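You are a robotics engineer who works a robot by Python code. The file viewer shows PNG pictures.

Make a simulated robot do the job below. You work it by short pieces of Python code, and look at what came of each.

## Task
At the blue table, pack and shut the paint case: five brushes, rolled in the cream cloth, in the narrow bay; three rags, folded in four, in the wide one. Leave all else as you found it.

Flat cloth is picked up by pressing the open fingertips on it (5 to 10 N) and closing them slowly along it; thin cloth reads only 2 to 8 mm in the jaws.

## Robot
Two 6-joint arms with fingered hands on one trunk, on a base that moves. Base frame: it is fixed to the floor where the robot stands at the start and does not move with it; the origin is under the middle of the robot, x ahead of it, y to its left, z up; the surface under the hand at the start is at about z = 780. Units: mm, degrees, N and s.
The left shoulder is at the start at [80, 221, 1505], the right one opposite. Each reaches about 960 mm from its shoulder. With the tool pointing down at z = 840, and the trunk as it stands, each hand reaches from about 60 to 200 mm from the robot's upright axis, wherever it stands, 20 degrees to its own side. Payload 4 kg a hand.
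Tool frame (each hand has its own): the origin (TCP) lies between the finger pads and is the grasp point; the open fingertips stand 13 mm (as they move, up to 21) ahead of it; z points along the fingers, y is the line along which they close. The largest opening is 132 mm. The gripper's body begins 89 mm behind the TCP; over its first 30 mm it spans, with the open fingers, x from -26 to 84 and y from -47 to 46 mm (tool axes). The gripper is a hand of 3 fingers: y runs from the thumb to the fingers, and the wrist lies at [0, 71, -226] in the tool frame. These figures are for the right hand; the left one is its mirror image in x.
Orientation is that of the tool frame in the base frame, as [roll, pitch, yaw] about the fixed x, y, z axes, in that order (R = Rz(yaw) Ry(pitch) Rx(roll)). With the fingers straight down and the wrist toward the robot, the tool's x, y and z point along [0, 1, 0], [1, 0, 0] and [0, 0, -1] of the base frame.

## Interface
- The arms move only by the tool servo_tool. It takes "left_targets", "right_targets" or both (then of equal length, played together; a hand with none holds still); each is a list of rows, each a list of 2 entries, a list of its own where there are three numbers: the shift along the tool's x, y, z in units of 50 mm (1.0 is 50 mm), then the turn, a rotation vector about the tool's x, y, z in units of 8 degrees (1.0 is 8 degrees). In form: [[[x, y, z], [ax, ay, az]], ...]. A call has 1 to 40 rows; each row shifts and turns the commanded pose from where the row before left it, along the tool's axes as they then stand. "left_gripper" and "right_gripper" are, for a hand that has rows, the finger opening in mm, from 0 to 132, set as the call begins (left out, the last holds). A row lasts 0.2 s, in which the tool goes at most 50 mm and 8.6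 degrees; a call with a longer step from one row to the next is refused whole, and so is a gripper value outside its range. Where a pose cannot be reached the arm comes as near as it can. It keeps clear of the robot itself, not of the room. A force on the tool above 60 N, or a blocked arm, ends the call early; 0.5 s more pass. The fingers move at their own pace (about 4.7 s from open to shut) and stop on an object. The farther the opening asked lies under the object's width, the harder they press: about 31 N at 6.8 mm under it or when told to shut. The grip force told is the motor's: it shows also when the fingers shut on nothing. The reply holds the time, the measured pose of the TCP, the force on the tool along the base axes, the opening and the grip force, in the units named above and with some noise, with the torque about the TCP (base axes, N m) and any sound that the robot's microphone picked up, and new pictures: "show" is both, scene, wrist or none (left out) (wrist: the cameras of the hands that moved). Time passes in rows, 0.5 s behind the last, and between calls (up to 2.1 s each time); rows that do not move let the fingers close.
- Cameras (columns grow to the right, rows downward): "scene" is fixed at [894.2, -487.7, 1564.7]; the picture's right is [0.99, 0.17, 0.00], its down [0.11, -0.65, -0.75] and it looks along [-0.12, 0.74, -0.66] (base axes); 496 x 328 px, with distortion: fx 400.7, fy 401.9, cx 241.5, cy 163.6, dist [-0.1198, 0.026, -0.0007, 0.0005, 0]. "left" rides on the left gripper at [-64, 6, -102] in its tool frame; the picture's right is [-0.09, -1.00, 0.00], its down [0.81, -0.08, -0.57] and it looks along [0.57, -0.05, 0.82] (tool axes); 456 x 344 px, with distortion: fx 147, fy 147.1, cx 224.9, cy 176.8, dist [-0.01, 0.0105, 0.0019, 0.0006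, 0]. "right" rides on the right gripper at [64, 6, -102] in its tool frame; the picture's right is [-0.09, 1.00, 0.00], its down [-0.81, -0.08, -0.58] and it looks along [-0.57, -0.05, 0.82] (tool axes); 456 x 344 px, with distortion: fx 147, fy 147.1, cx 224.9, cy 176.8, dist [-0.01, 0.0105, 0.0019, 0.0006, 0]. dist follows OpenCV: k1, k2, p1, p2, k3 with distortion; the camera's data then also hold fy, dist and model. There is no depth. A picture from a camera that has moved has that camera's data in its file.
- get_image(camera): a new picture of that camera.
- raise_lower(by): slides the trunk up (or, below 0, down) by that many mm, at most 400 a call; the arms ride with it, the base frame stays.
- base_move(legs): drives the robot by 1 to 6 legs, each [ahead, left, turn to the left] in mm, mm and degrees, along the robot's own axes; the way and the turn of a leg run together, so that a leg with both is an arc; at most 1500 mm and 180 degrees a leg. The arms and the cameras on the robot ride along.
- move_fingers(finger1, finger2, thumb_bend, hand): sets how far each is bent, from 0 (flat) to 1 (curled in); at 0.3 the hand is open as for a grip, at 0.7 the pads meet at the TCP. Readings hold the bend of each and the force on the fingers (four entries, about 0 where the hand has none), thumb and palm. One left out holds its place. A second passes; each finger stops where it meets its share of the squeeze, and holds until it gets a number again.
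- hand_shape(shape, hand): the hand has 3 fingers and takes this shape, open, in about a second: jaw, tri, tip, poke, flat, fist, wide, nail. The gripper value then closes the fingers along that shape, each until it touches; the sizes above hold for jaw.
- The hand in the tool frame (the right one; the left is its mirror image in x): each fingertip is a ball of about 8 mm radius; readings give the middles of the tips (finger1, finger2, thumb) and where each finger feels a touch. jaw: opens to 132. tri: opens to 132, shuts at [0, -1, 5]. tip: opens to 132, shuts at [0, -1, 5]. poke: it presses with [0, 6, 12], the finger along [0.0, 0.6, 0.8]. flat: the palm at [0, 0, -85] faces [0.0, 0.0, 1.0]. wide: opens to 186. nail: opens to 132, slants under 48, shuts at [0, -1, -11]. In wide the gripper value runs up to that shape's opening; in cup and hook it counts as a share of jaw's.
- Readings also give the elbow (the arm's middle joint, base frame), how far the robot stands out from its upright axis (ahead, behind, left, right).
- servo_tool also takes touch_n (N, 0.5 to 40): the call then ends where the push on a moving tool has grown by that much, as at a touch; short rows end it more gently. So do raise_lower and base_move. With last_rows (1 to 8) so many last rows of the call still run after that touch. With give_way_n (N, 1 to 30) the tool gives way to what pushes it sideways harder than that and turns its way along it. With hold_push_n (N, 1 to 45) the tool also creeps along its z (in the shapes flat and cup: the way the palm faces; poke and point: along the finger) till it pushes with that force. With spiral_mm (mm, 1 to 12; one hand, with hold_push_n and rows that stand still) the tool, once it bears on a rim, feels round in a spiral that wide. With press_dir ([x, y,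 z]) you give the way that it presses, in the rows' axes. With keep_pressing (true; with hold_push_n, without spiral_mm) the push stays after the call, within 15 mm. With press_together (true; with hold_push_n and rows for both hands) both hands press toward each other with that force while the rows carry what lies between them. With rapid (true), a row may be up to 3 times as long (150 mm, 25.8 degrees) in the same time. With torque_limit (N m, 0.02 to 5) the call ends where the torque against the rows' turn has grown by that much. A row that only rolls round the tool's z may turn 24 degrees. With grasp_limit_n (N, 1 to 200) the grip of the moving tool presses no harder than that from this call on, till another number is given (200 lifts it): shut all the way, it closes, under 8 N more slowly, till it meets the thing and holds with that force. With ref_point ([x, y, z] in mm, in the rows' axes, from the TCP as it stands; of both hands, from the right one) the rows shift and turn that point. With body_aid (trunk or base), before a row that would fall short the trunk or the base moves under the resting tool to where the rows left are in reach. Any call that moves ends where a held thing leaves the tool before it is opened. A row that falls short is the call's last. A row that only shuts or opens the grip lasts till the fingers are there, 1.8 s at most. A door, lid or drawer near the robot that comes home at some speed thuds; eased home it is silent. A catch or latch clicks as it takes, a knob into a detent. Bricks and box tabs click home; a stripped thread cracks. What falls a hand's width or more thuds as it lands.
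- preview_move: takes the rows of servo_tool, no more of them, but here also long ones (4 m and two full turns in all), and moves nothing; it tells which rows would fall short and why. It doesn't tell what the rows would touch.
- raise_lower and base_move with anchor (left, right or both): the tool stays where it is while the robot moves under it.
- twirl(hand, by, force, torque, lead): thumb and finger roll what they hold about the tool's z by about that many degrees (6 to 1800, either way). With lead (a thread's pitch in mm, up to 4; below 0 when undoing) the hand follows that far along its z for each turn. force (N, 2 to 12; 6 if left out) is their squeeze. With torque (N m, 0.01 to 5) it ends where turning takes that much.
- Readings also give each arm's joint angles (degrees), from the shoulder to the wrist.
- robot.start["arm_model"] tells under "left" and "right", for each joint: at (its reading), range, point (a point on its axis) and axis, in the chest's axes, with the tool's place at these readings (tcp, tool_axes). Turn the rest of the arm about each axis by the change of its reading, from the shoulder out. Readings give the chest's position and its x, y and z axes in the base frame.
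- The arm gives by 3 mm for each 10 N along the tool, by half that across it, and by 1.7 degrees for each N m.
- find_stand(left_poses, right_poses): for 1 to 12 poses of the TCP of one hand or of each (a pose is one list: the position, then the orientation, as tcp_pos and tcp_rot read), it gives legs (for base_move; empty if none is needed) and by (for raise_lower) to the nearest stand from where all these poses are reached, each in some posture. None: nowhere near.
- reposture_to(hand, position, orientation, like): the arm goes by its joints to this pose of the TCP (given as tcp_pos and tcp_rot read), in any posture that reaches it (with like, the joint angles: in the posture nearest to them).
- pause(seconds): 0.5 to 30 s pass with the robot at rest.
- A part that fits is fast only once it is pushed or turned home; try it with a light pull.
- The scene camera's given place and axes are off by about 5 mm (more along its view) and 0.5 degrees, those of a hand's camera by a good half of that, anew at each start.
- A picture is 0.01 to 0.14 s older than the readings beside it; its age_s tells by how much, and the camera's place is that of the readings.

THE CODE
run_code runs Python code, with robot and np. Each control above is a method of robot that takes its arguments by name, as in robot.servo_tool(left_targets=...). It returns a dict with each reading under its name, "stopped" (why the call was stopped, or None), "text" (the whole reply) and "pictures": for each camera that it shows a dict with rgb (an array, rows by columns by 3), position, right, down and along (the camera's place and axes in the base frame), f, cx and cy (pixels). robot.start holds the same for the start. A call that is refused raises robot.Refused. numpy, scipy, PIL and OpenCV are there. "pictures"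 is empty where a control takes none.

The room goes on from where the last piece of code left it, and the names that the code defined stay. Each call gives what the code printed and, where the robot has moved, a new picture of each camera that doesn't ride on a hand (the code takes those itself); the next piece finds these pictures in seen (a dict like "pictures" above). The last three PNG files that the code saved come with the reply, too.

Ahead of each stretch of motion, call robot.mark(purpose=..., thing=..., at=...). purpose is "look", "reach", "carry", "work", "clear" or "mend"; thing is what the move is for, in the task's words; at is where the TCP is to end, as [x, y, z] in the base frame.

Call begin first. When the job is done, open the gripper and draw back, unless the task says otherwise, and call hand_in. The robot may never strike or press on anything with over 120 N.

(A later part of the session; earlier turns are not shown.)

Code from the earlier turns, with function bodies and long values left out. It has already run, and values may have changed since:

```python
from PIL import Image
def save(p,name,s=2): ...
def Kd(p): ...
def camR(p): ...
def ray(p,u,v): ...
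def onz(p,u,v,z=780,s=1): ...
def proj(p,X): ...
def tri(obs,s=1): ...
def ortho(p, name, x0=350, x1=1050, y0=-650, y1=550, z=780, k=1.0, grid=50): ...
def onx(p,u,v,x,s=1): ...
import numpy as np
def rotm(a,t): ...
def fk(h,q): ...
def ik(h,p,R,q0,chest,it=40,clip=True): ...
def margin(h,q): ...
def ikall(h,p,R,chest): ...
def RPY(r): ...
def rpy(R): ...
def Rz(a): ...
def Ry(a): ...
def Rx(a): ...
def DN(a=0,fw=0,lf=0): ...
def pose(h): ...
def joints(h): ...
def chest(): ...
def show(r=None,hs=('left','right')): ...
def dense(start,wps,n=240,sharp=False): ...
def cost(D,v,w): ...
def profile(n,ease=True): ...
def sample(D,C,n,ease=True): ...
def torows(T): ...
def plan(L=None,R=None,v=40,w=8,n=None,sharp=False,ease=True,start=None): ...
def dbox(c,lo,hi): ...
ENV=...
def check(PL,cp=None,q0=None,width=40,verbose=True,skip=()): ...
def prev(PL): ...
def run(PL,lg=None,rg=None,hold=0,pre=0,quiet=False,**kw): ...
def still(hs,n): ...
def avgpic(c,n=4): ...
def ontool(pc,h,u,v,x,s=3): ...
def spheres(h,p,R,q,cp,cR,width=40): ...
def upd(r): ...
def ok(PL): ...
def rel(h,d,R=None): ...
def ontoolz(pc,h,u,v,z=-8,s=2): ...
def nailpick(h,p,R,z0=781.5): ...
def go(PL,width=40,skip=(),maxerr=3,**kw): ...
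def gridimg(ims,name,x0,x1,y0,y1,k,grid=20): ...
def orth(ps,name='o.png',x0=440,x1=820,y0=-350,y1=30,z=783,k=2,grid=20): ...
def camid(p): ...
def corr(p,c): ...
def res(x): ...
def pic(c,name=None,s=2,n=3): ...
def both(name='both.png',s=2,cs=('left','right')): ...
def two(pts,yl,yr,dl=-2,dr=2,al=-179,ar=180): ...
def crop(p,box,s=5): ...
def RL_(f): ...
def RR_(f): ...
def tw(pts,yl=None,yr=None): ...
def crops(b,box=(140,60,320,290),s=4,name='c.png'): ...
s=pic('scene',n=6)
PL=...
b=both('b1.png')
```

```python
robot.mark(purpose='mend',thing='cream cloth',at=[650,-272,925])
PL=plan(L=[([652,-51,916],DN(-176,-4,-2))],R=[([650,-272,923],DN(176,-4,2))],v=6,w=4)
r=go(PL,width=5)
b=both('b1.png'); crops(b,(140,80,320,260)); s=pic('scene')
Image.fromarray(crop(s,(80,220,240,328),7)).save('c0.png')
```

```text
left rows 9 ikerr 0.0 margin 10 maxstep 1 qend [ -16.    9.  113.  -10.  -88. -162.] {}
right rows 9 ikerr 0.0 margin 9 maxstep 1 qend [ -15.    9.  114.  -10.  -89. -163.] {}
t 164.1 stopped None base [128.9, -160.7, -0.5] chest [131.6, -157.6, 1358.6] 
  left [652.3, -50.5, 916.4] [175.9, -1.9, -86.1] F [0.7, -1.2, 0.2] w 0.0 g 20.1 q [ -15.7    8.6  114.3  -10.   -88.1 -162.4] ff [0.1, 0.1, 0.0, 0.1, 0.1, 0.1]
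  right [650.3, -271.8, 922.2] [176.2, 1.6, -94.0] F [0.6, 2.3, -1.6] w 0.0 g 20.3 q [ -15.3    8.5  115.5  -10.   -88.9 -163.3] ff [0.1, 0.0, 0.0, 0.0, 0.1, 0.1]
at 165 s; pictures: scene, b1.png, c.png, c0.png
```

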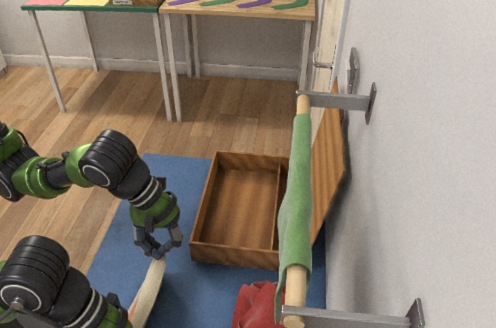

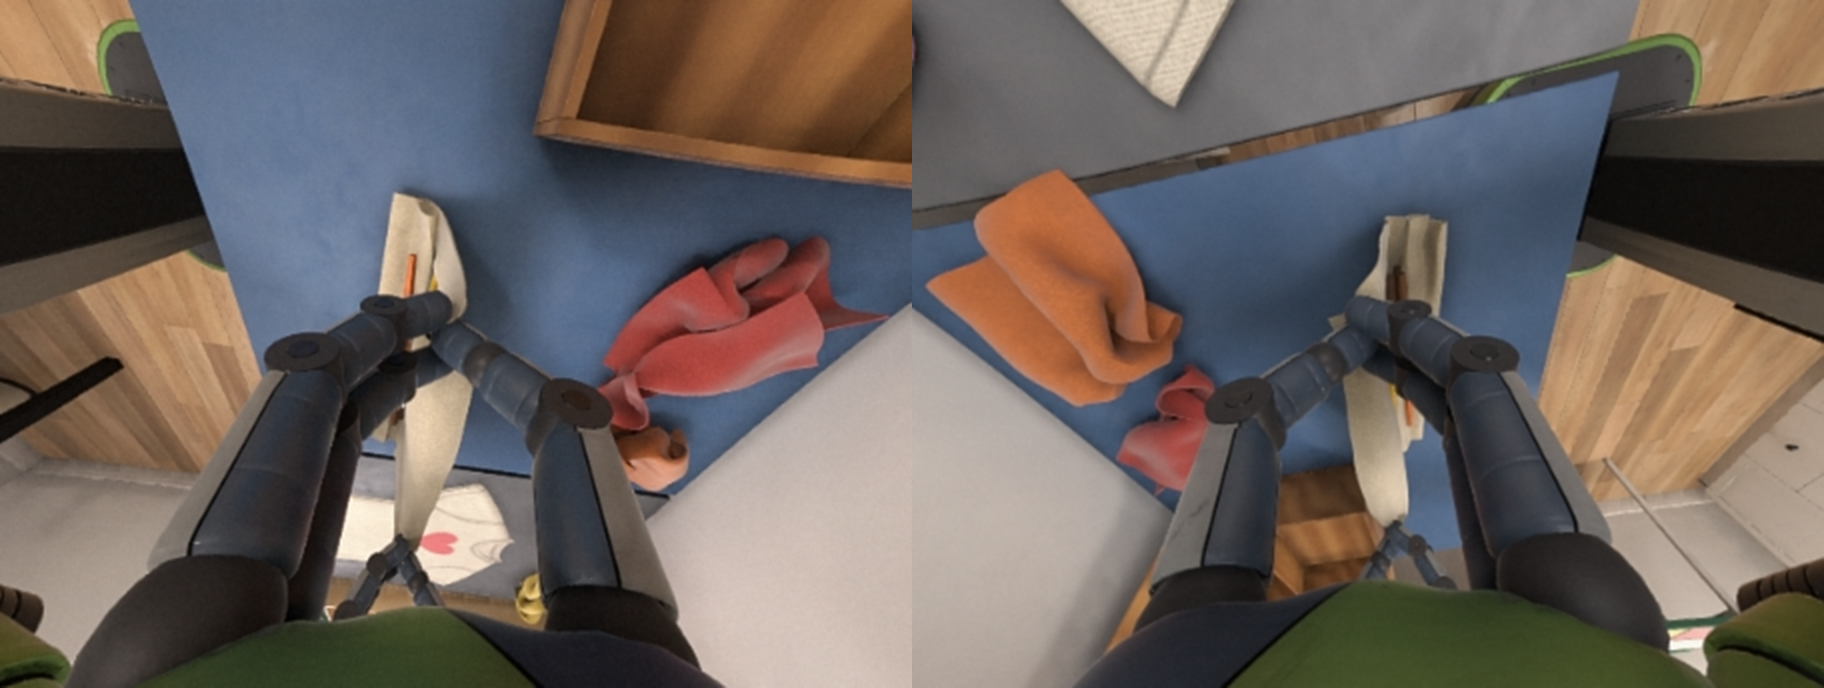

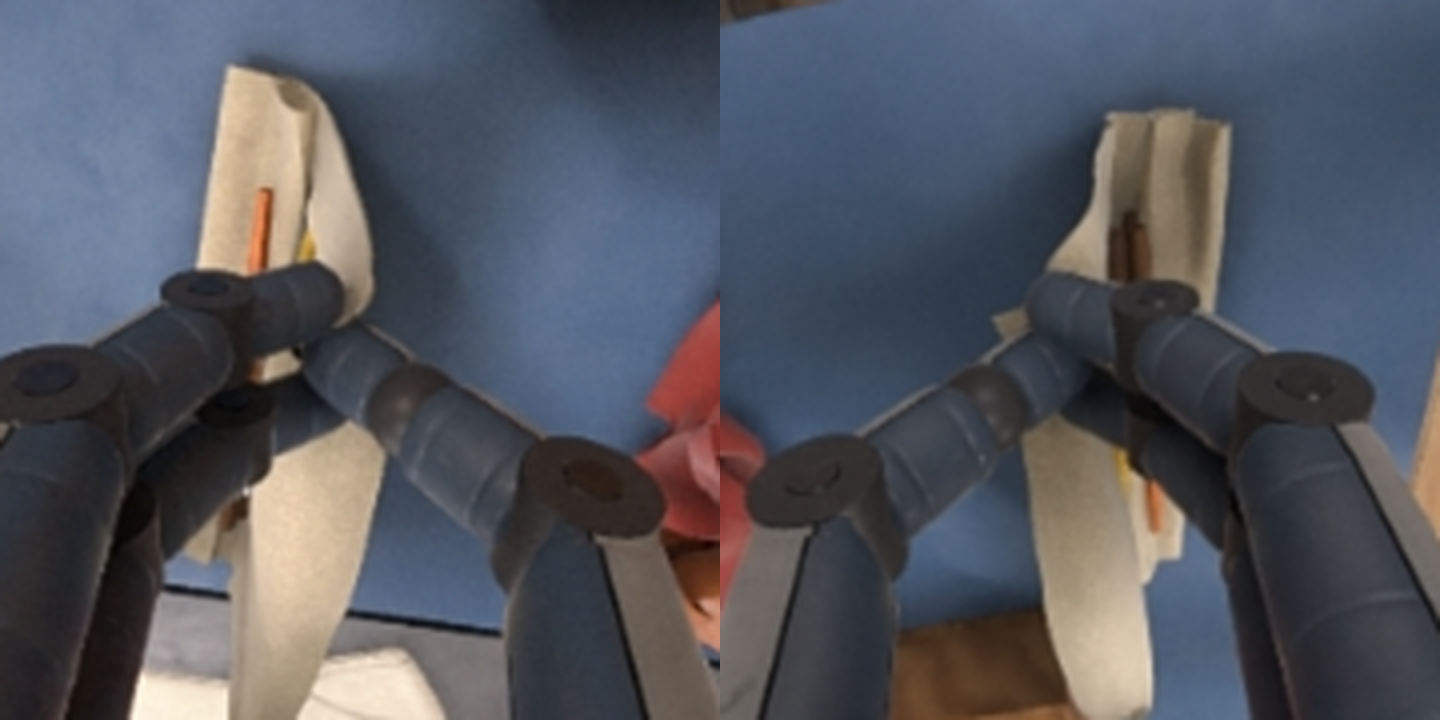

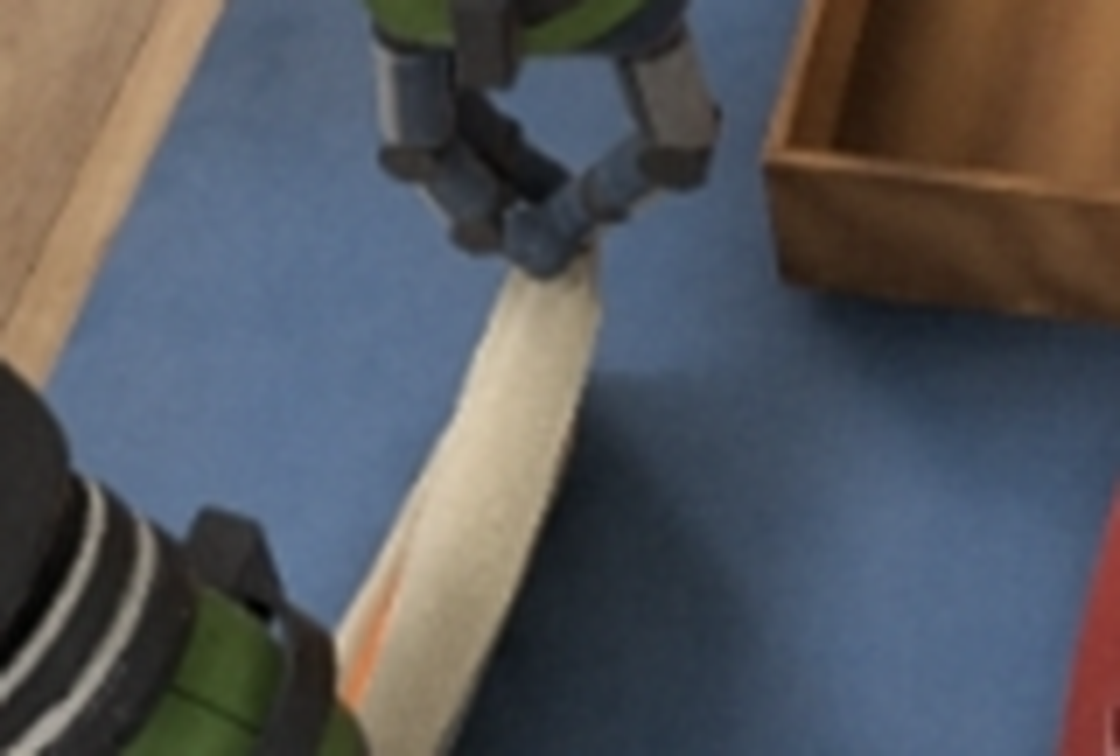

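```python
robot.mark(purpose='mend',thing='cream cloth',at=[850,-272,890])
def hold2(pts,yl=-51,yr=-272,dz=-5): return dict(L=[([x,yl,z+dz],DN(-176,f,-2)) for x,z,f in pts],R=[([x,yr,z],DN(176,f,2)) for x,z,f in pts])
PL=plan(**hold2([(700,908,4),(745,882,12),(850,884,22)]),v=18,w=5)
r=go(PL,width=5)
b=both('b1.png'); s=pic('scene','scene.png',3)
```

```text
left rows 14 ikerr 0.3 margin 10 maxstep 5 qend [ -13.   20.   83.  -19.  -44. -155.] {}
right rows 14 ikerr 0.3 margin 9 maxstep 5 qend [ -12.   20.   84.  -18.  -44. -157.] {}
t 168.1 stopped None base [128.9, -160.7, -0.5] chest [132.6, -157.6, 1358.6] 
  left [849.2, -50.2, 878.0] [-158.4, -3.4, -86.2] F [0.5, -1.4, -0.6] w 0.0 g 19.7 q [ -12.8   19.2   84.8  -18.8  -44.5 -155.3] ff [0.1, 0.0, 0.0, 0.0, 0.1, 0.0]
  right [849.6, -271.6, 883.7] [-158.7, 3.4, -93.6] F [0.3, 2.1, -1.4] w 0.0 g 19.7 q [ -12.2   19.5   85.5  -17.   -45.3 -157.3] ff [0.0, 0.0, 0.1, 0.1, 0.0, 0.0]
at 168 s; pictures: scene, b1.png, scene.png
```

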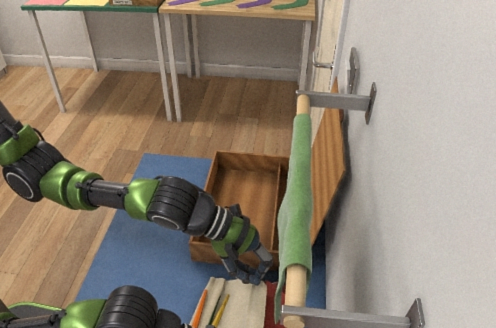

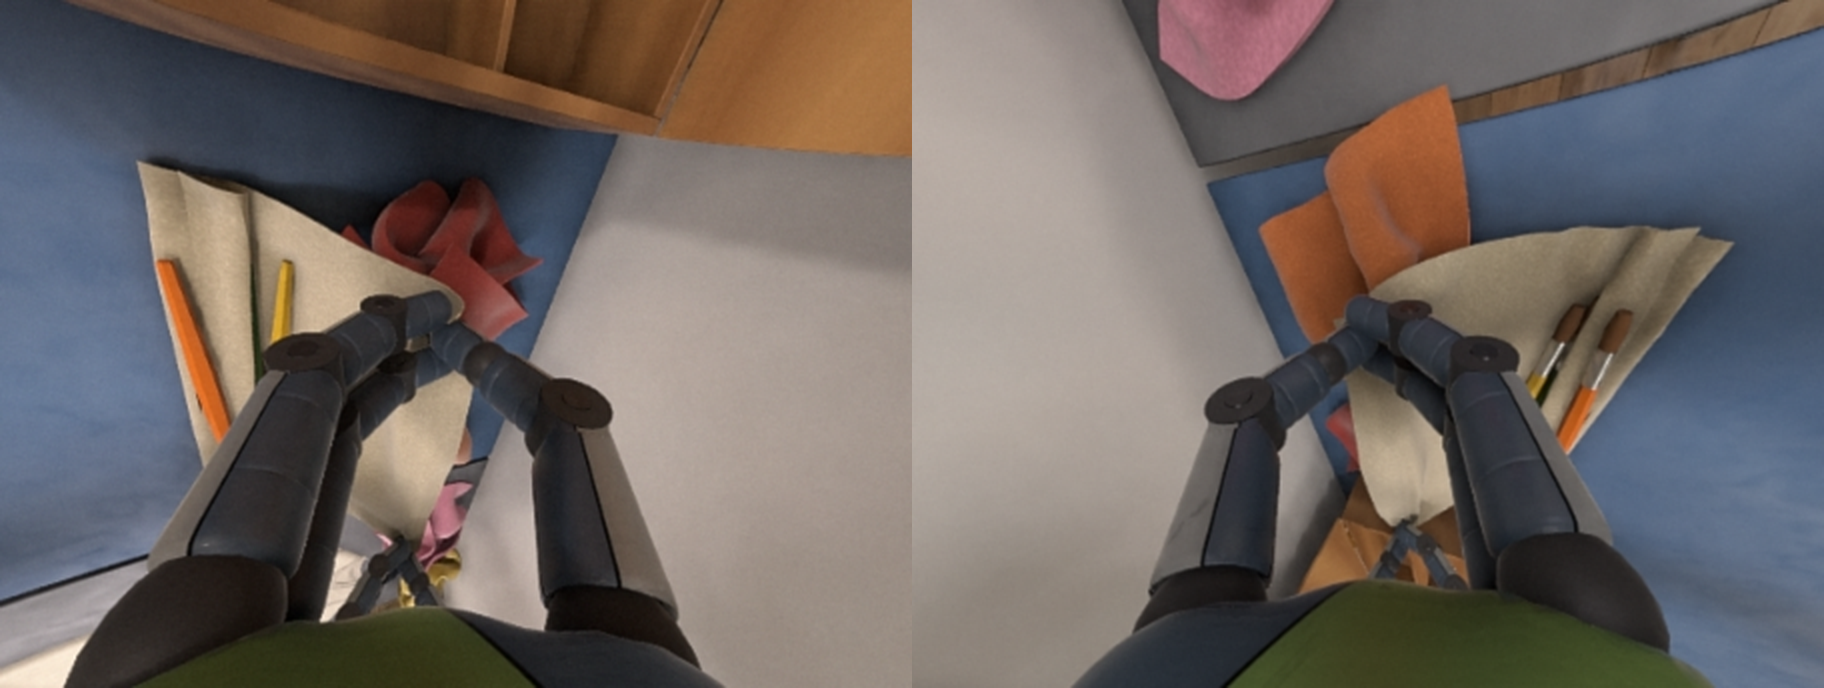

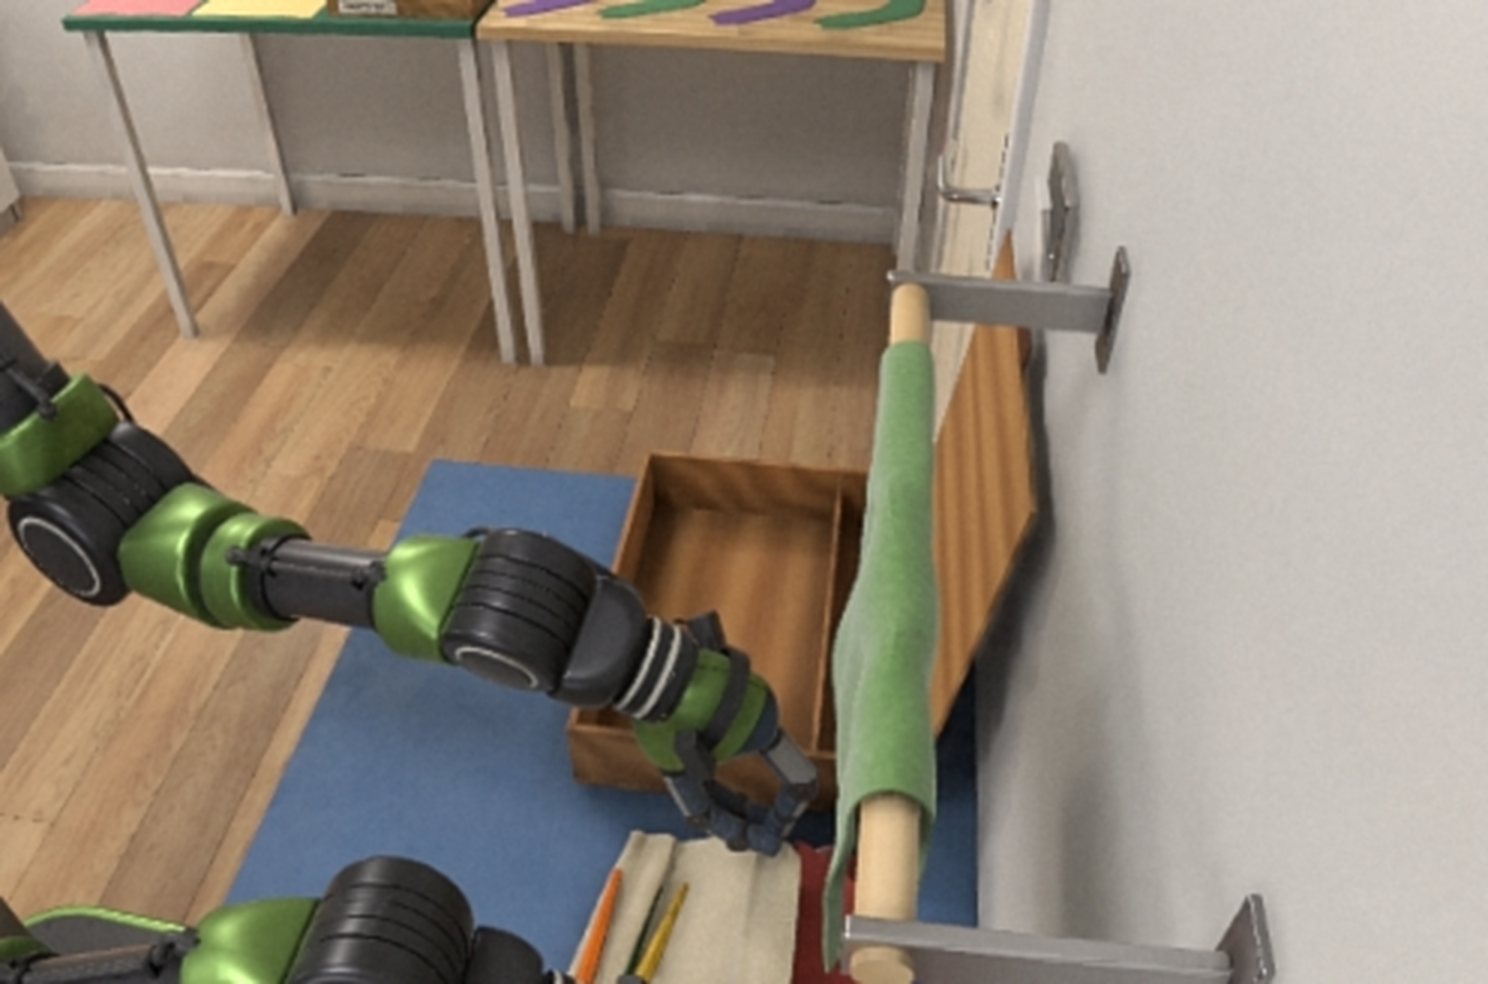

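```python
robot.mark(purpose='mend',thing='cream cloth',at=[848,-272,965])
PL=plan(**hold2([(848,965,24)]),v=8,w=5)
r=go(PL,width=5)
b=both('b1.png'); s=pic('scene'); Image.fromarray(crop(s,(120,220,300,328),7)).save('c0.png')
```

```text
left rows 13 ikerr 0.1 margin 13 maxstep 1 qend [ -13.   21.   94.  -17.  -54. -159.] {}
right rows 13 ikerr 0.1 margin 12 maxstep 1 qend [ -12.   22.   95.  -16.  -54. -160.] {}
t 171.4 stopped None base [128.9, -160.7, -0.5] chest [132.6, -157.6, 1358.6] 
  left [848.1, -51.6, 960.7] [-156.2, -3.3, -86.4] F [0.0, -1.3, -0.3] w 0.0 g 19.6 q [ -13.3   21.    95.4  -17.   -54.4 -159.3] ff [0.0, 0.0, 0.0, 0.0, 0.1, 0.1]
  right [847.9, -272.5, 964.2] [-156.1, 3.9, -93.7] F [1.3, 1.5, -1.2] w 0.0 g 20.1 q [ -12.3   20.9   96.1  -15.5  -54.6 -160.3] ff [0.0, 0.0, 0.0, 0.0, 0.0, 0.0]
at 172 s; pictures: scene, b1.png, c0.png
```

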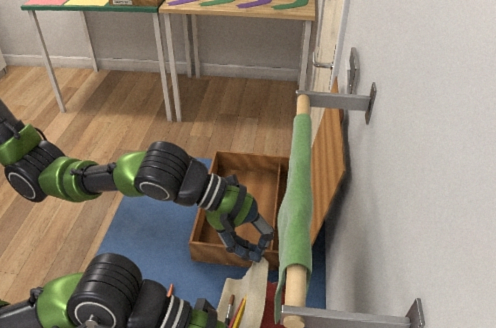

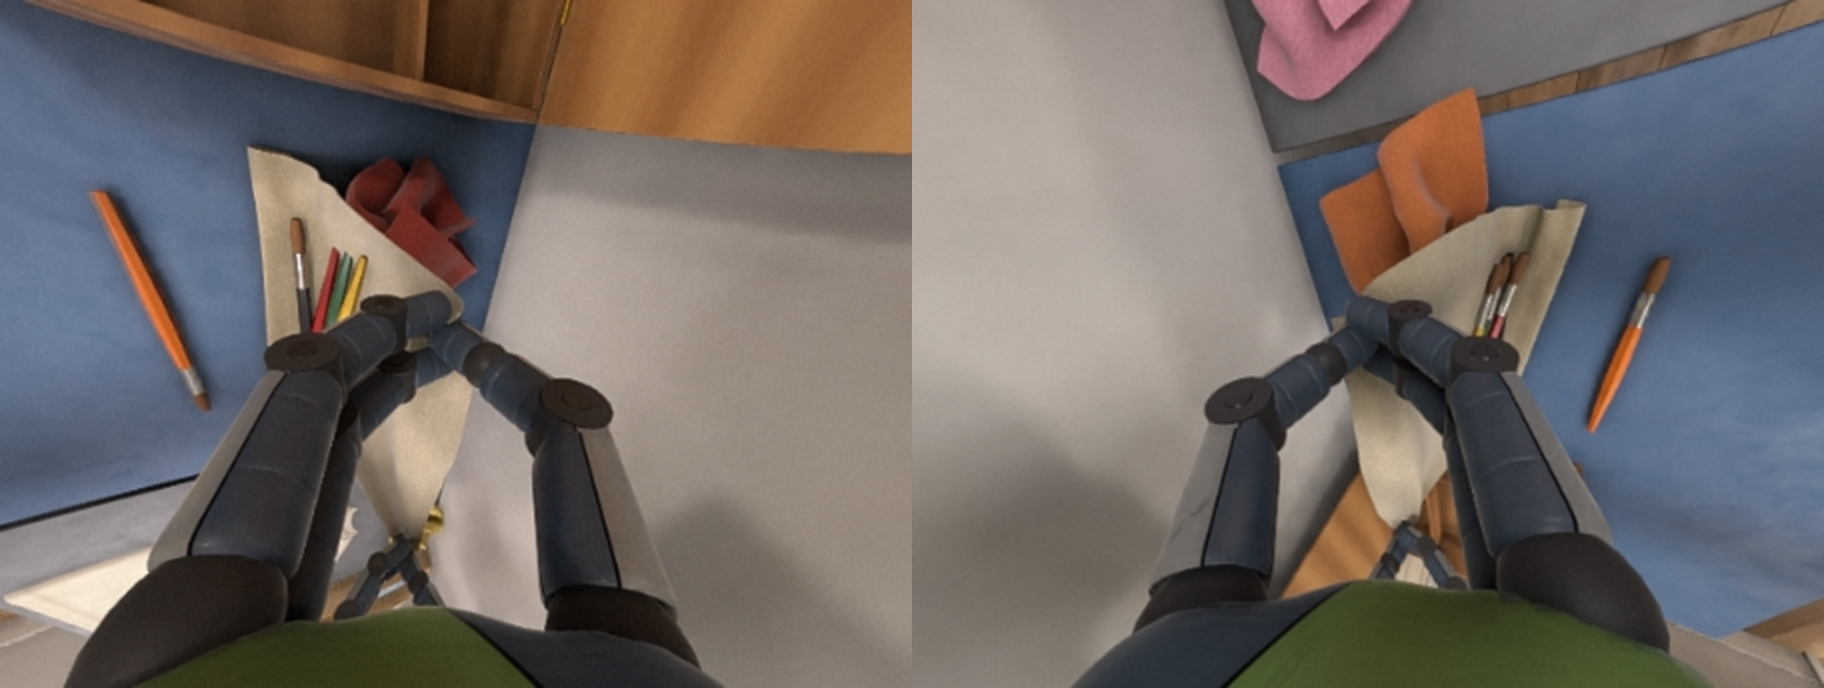

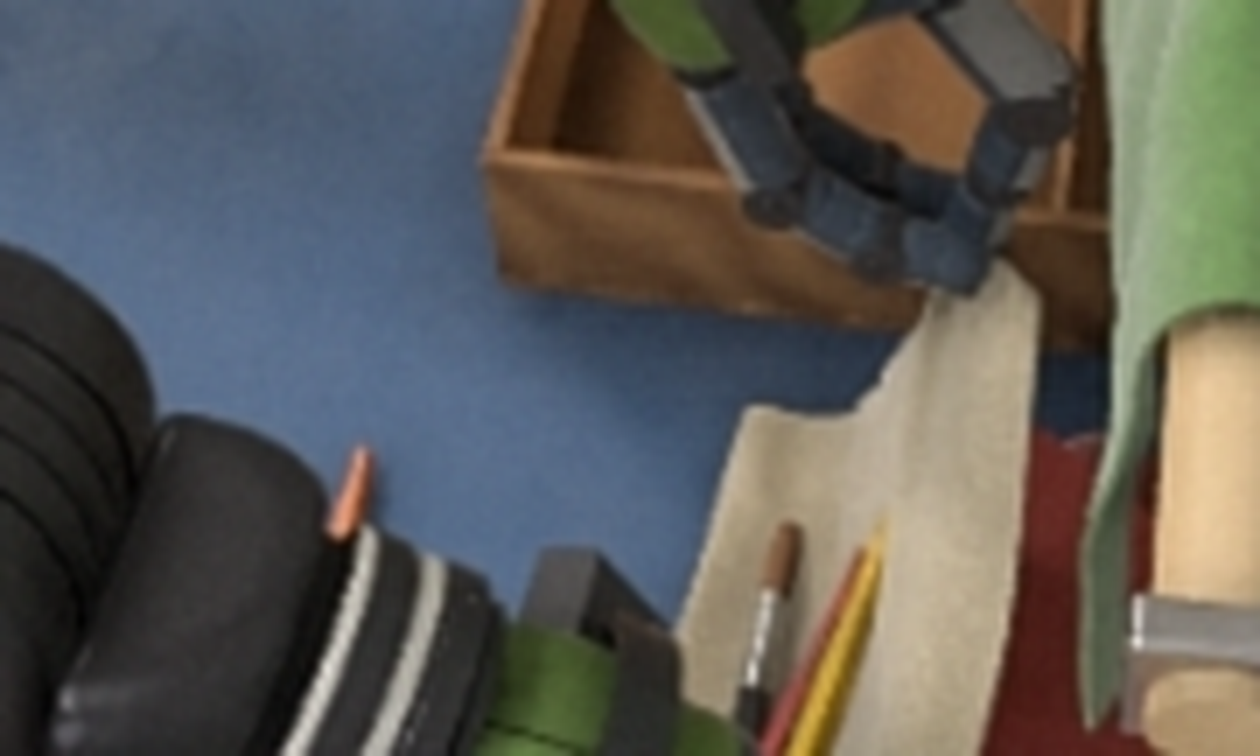

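```python
robot.mark(purpose='mend',thing='cream cloth',at=[815,-272,1062])
PL=plan(**hold2([(846,1005,26),(835,1040,28),(812,1064,28)],dz=-3),v=9,w=5)
r=go(PL,width=5)
b=both('b1.png'); s=pic('scene'); Image.fromarray(crop(s,(120,180,320,328),6)).save('c0.png')
orth(b,z=785,x0=560,x1=900,k=2,y0=-350,y1=30)
```

```text
left rows 15 ikerr 0.1 margin 9 maxstep 2 qend [ -14.   22.  111.  -17.  -66. -163.] {}
right rows 15 ikerr 0.1 margin 9 maxstep 2 qend [ -14.   22.  111.  -16.  -67. -163.] {}
t 175.5 stopped None base [128.9, -160.7, -0.5] chest [132.4, -157.6, 1358.6] 
  left [812.4, -50.9, 1060.6] [-152.1, -4.0, -86.4] F [0.7, -1.3, -0.1] w 0.0 g 20.2 q [ -14.6   21.1  111.9  -16.9  -66.8 -162.5] ff [0.1, 0.1, 0.0, 0.0, 0.1, 0.1]
  right [811.6, -272.0, 1063.6] [-152.1, 4.0, -93.4] F [0.9, 1.8, -0.7] w 0.0 g 19.6 q [ -13.8   21.1  112.5  -15.6  -67.1 -163.6] ff [0.0, 0.0, 0.0, 0.1, 0.1, 0.0]
at 176 s; pictures: scene, b1.png, c0.png, o.png
```

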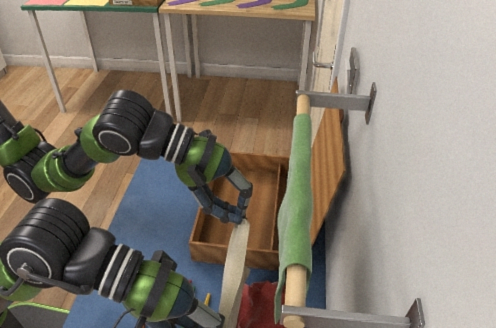

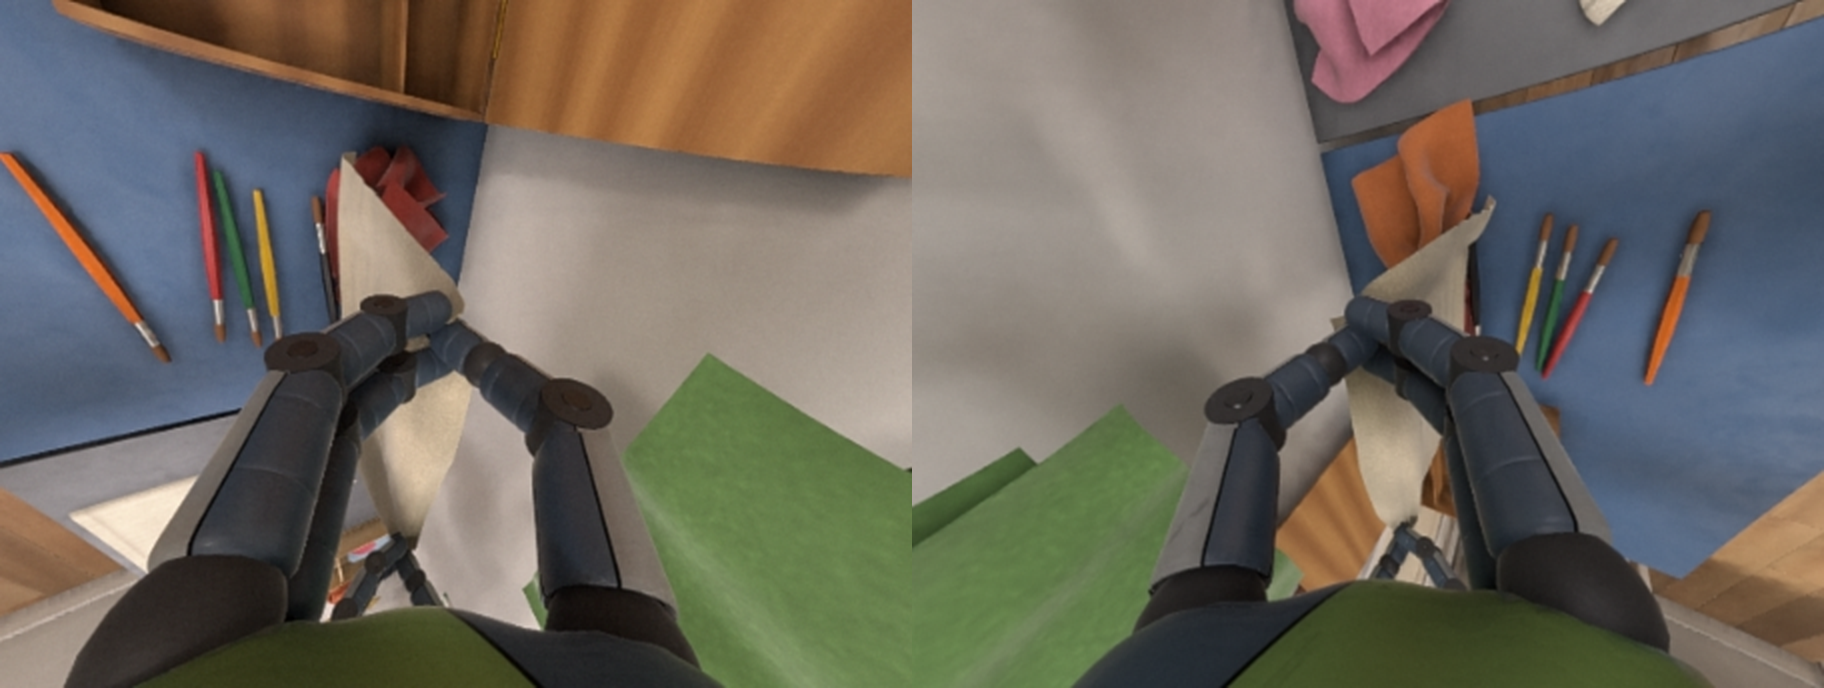

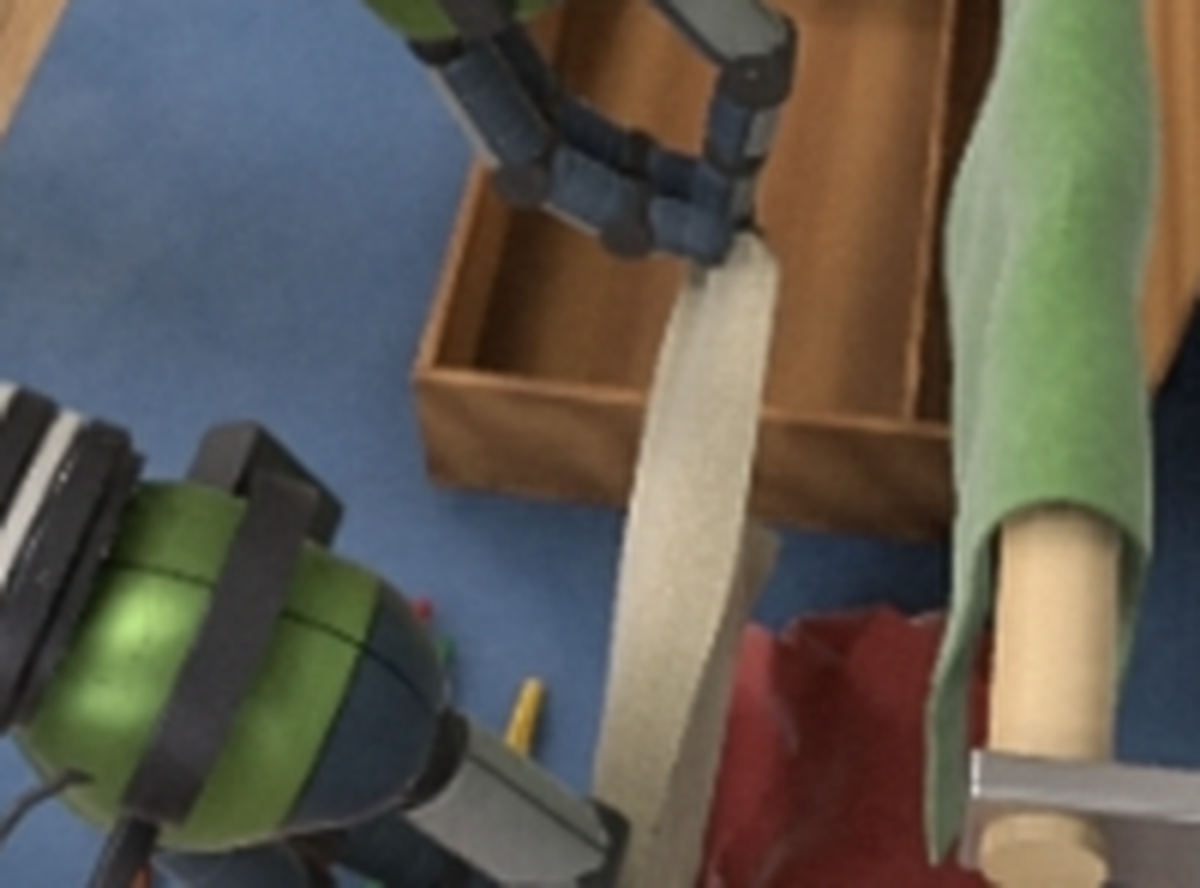

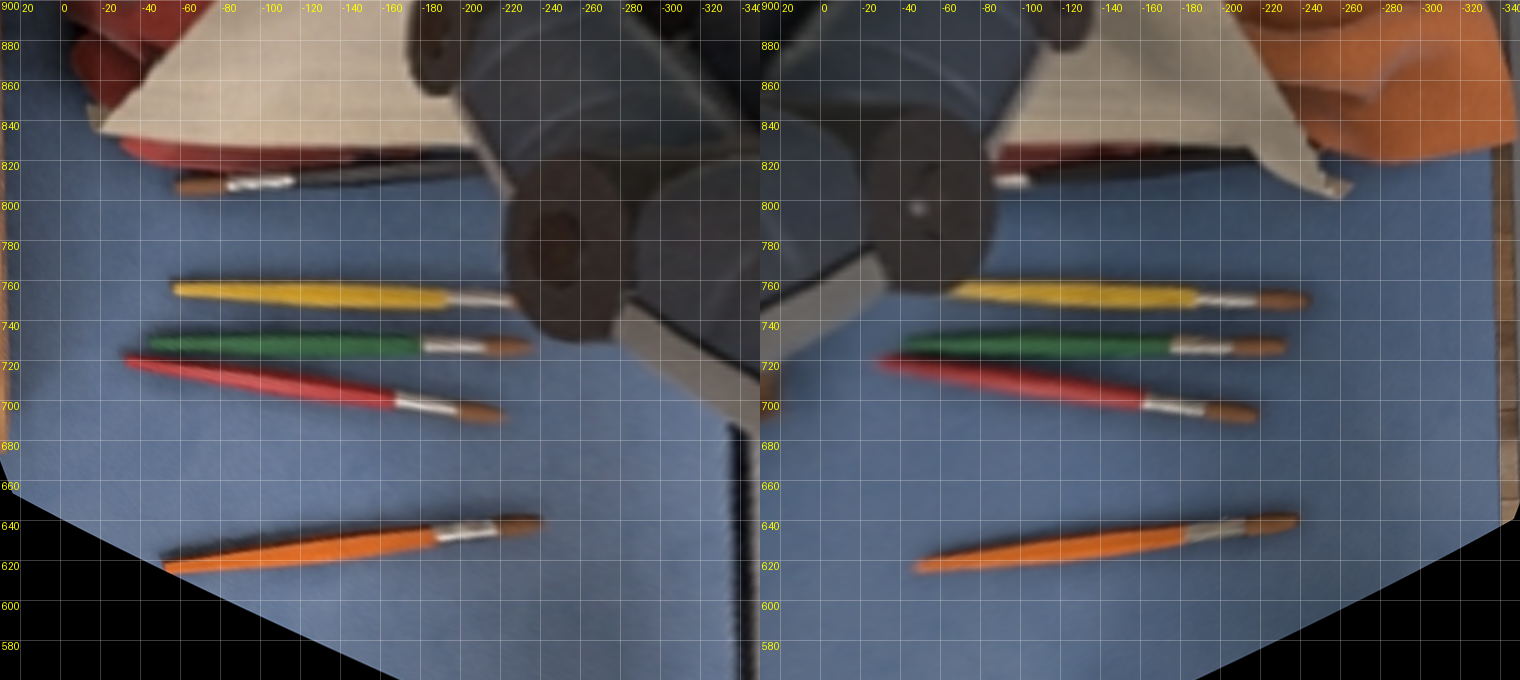

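```python
GB=b; GS=pic('scene',n=6)
b=[pic('left',n=8),pic('right',n=8)]
Image.fromarray(np.hstack([crop(b[0],(150,60,250,190),7),crop(b[1],(220,70,320,200),7)])).save('c.png')
print('BL',tri([(b[0],345,153),(s,(120+765/6)*2,(180+530/6)*2)],2))
print('green front-left corner',tri([(GB[0],709,353),(GB[1],1300-912,570)],2),'front-right',tri([(GB[1],1121-912,405),(GB[0],527,588)],2),tri([(GB[1],1121-912,405),(GS,(120+938/6)*2,(180+862/6)*2)],2))
save(GS,'scene.png',3)
```

```text
BL (array([826.1, -11.1, 837.4]), [0.4, 0.4])
green front-left corner (array([ 899.3,  -31.1, 1114.6]), [0.2, 0.2]) front-right (array([ 899.6, -265.8, 1126.9]), [1.1, 1.1]) (array([ 896.9, -268.7, 1125.6]), [1.6, 1.6])
at 177 s; pictures: c.png, scene.png
```

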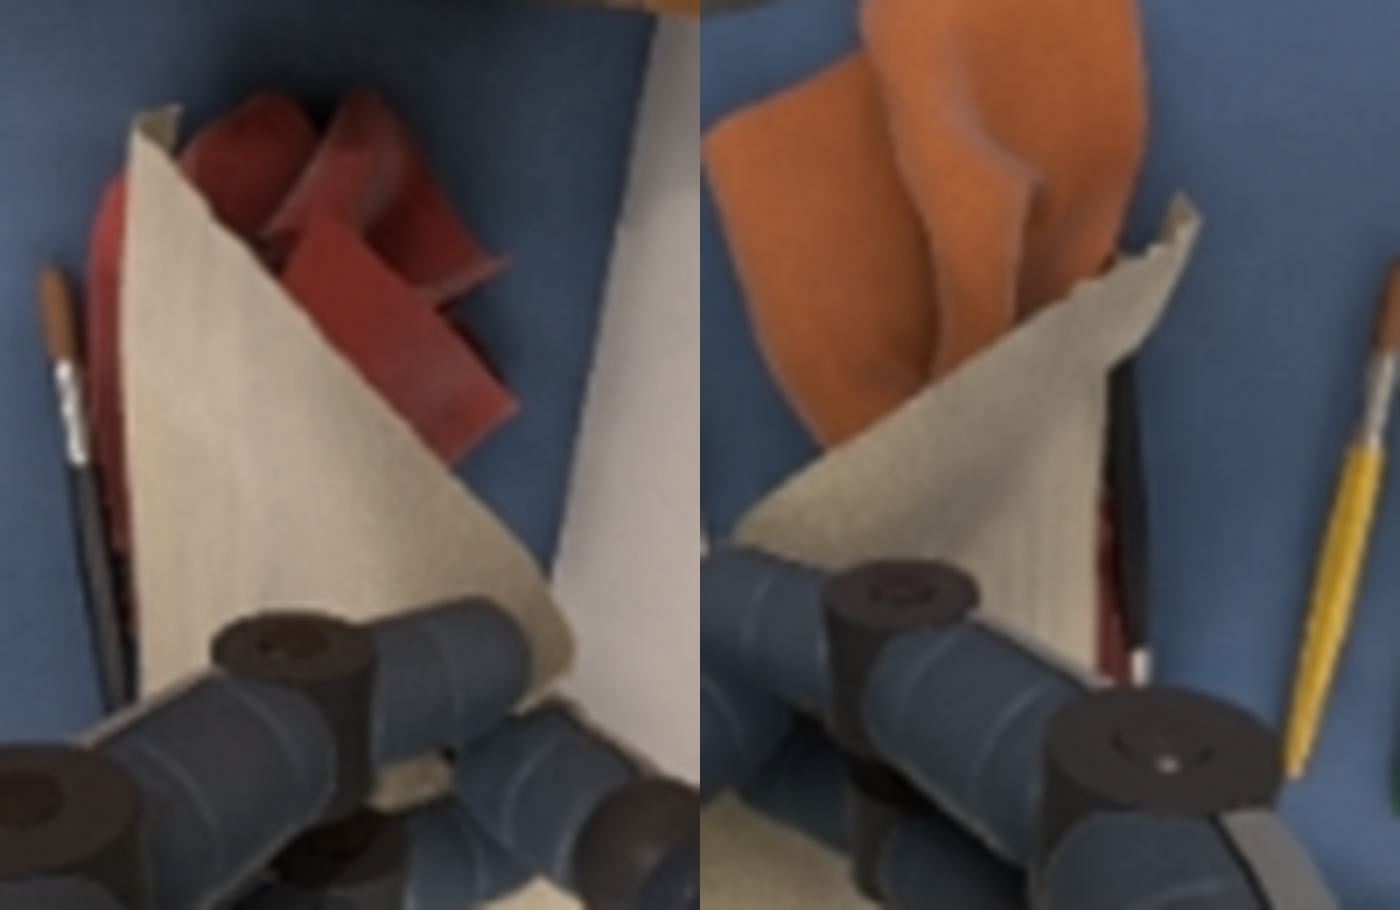

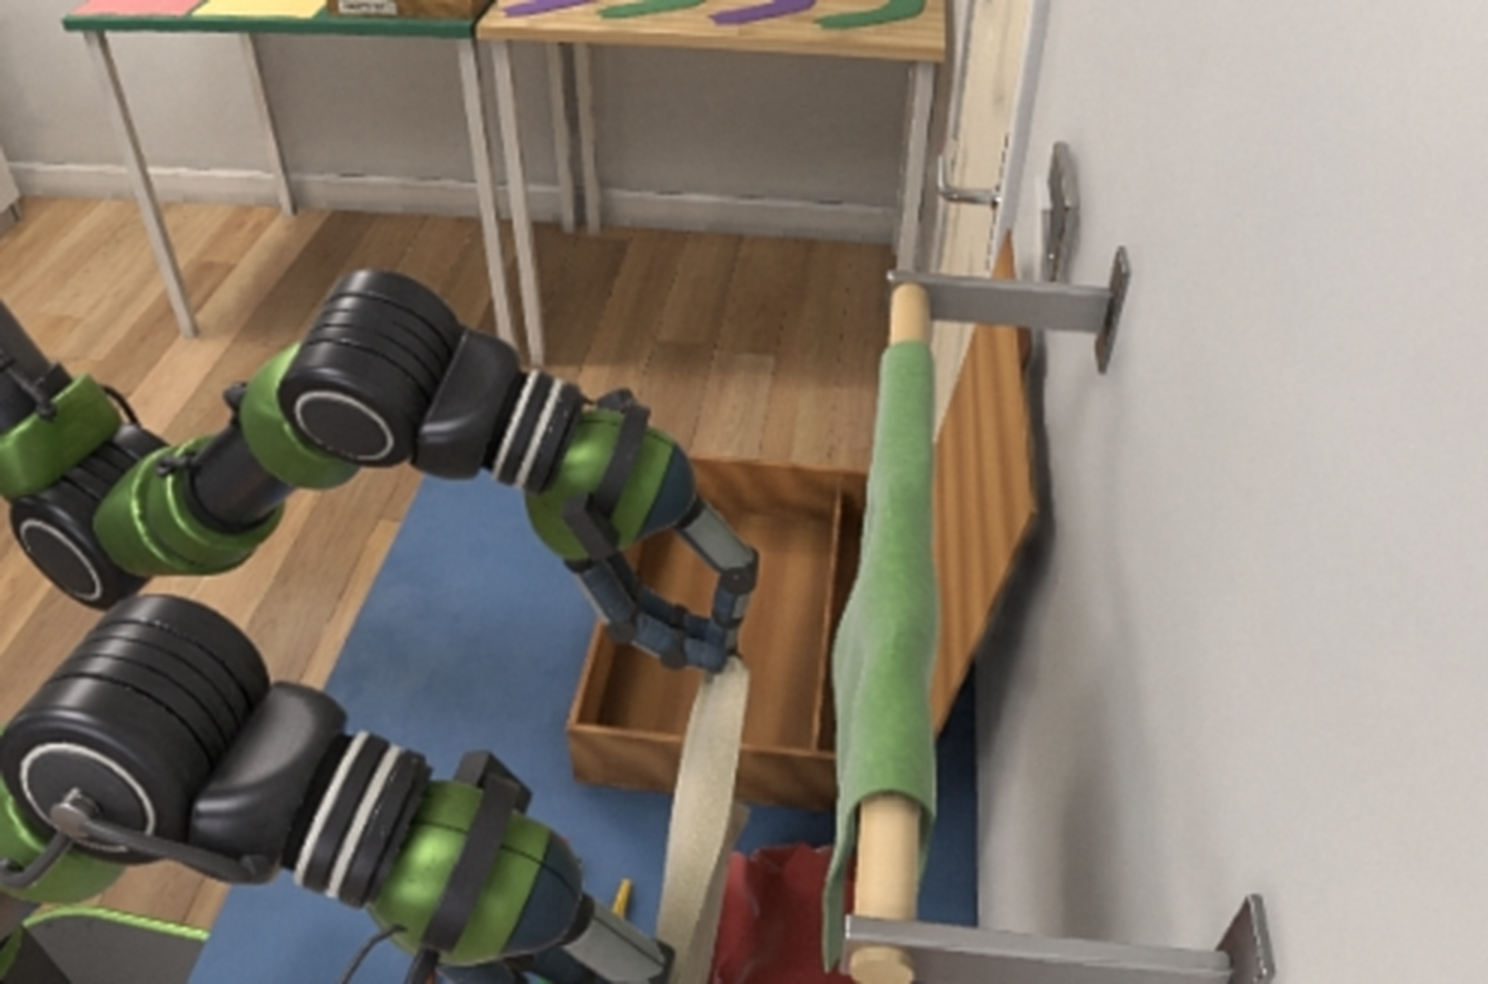

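```python
ENV['hang']=([893,-275,1110],[935,-25,1280])
robot.mark(purpose='mend',thing='cream cloth',at=[632,-17,796])
pts=[(720,-20,1062,22,-170),(560,150,1052,14,-145),(446,203,1030,10,-132),(438,204,985,10,-132)]
PL=plan(L=[([x,yl,z-1],DN(a,f,-4)) for x,yl,z,f,a in pts],R=[([x+4,yl-220,z],DN(176,f,2)) for x,yl,z,f,a in pts],v=26,w=5)
q=check(PL,width=5); print(ok(PL))
st={h:T[-1] for h,T in PL.items()}
pts=[(470,204,958,10,-132),(560,204,880,14,-135),(642,204,816,20,-138),(633,204,798,14,-138)]
P2=plan(L=[([x,yl,z],DN(a,f,-4)) for x,yl,z,f,a in pts],R=[([x+4,yl-220,z],DN(176,f,2)) for x,yl,z,f,a in pts],v=18,w=5,start=st)
check(P2,q0=q,width=5);
```

```text
left rows 22 ikerr 75.3 margin 0 maxstep 6 qend [  36.  -21.  147.   -1.  -88. -164.] {}
right rows 22 ikerr 0.1 margin 6 maxstep 4 qend [ -71.   10.  122.  -49. -105. -129.] {}
  arms gap (37, 13, 'wrist', 'wrist')
PREVIEW: left hand would fall short: row 14, 15, 16, 17, 18, 19 (row 14: joint 3 at its end (1 is at the shoulder); short by 27.0 mm and 3.0 degrees; no clear posture reaches the last pose from here; it does with the base -100.0 mm ahead and 0.0 to the left; it does with the tool turned by [-29.0, -2.0, -5.0] degrees about the base axes; with body_aid the robot looks for a place from which the rows are in reach)
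left fingertips at the last pose, as now bent (base frame): [[426.0, 207.0, 976.0], [446.0, 194.0, 981.0], [440.0, 205.0, 981.0]]
right fingertips at the last pose, as now bent (base frame): [[443.0, -26.0, 981.0], [442.0, -2.0, 979.0], [446.0, -15.0, 983.0]]
False
left rows 18 ikerr 53.0 margin 0 maxstep 4 qend [  19.   -7.  107.  -11.  -53. -149.] {}
right rows 18 ikerr 0.3 margin 11 maxstep 4 qend [ -50.   14.   81.  -45.  -63. -116.] {}
  arms gap (29, 3, 'forearm', 'wrist')
at 177 s; pictures: scene
```

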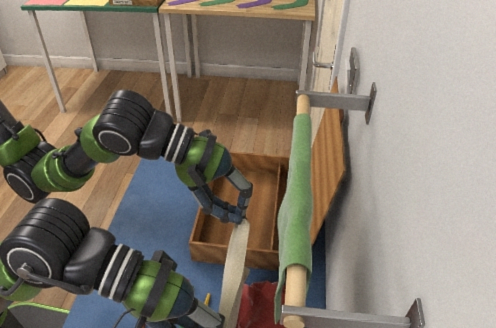

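```python
def mk(pts,dy=220): return dict(L=[([x,yl,z],DN(a,f,-4)) for x,yl,z,f,a in pts],R=[([x+4,yl-dy,z],DN(176,f,2)) for x,yl,z,f,a in pts])
st={h:(pose(h)[0]+[0,0,42],pose(h)[1]) for h in ('left','right')}
pts1=[(720,-20,1080,20,-170),(560,150,1055,6,-142),(448,203,1028,-4,-128),(440,204,985,-4,-128)]
PL=plan(**mk(pts1),v=26,w=5,start=st)
q=check(PL,cp=[132,-157.6,1400],q0={h:joints(h) for h in st},width=5)
pts2=[(470,204,958,-2,-128),(560,204,880,8,-133),(642,204,816,20,-138),(633,204,798,14,-138)]
P2=plan(**mk(pts2),v=18,w=5,start={h:T[-1] for h,T in PL.items()})
check(P2,cp=[132,-157.6,1400],q0=q,width=5);
```

```text
left rows 22 ikerr 6.1 margin 0 maxstep 4 qend [  26.  -15.  144.  -15.  -98. -161.] {}
right rows 22 ikerr 0.1 margin 3 maxstep 3 qend [ -63.   11.  116.  -34. -107. -128.] {}
  arms gap (33, 22, 'forearm', 'wrist')
left rows 18 ikerr 0.2 margin 4 maxstep 5 qend [  19.   -7.  100.  -13.  -46. -147.] {}
right rows 18 ikerr 0.2 margin 9 maxstep 4 qend [ -50.   15.   73.  -48.  -58. -110.] {}
  arms gap (33, 0, 'forearm', 'wrist')
at 177 s; pictures: none, as the robot has not moved
```

```python
r=upd(robot.raise_lower(by=42))
pts1=[(720,-20,1080,20,-162),(560,150,1055,6,-135),(448,203,1028,-4,-126),(440,204,985,-4,-126)]
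r=go(plan(**mk(pts1),v=26,w=5),width=5)
b=both('b0.png'); s=pic('scene','scene.png',2)
```

```text
left rows 22 ikerr 5.1 margin 0 maxstep 4 qend [  26.  -15.  144.  -16.  -98. -159.] {}
right rows 22 ikerr 0.1 margin 3 maxstep 3 qend [ -63.   11.  116.  -34. -107. -128.] {}
  arms gap (31, 11, 'wrist', 'wrist')
Traceback (most recent call last):
  File "code67", line 4, in <module>
    r=go(plan(**mk(pts1),v=26,w=5),width=5)
  File "code28", line 10, in go
    if bad or not ok(PL): raise SystemExit('not run')
                          ^^^^^^^^^^^^^^^^^^^^^^^^^^^
SystemExit: not run
at 178 s; pictures: scene
```

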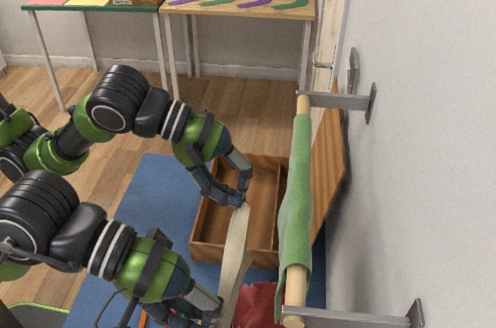

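```python
pts1=[(720,-20,1075,18,-164),(560,150,1045,0,-137),(450,203,1020,-10,-126),(441,204,985,-6,-126)]
r=go(plan(**mk(pts1),v=26,w=5),width=5)
b=both('b0.png'); s=pic('scene','scene.png',2)
```

```text
left rows 22 ikerr 0.3 margin 3 maxstep 6 qend [  25.  -13.  143.  -17. -100. -160.] {}
right rows 22 ikerr 0.1 margin 2 maxstep 4 qend [ -62.   11.  116.  -32. -108. -129.] {}
  arms gap (33, 12, 'wrist', 'wrist')
t 183.4 stopped None base [128.9, -160.7, -0.5] chest [130.3, -156.1, 1400.9] 
  left [440.2, 203.8, 985.2] [173.2, 2.6, -36.4] F [0.0, -2.2, 0.3] w 0.0 g 20.4 q [  24.9  -13.8  143.7  -17.6 -100.4 -159.8] ff [0.0, 0.1, 0.0, 0.0, 0.0, 0.1]
  right [446.1, -13.1, 983.9] [173.9, 1.6, -94.3] F [-0.4, 4.0, -1.0] w 0.0 g 20.4 q [ -62.4   11.5  115.5  -31.9 -107.6 -128. ] ff [0.0, 0.0, 0.1, 0.1, 0.0, 0.1]
at 184 s; pictures: scene, b0.png, scene.png
```

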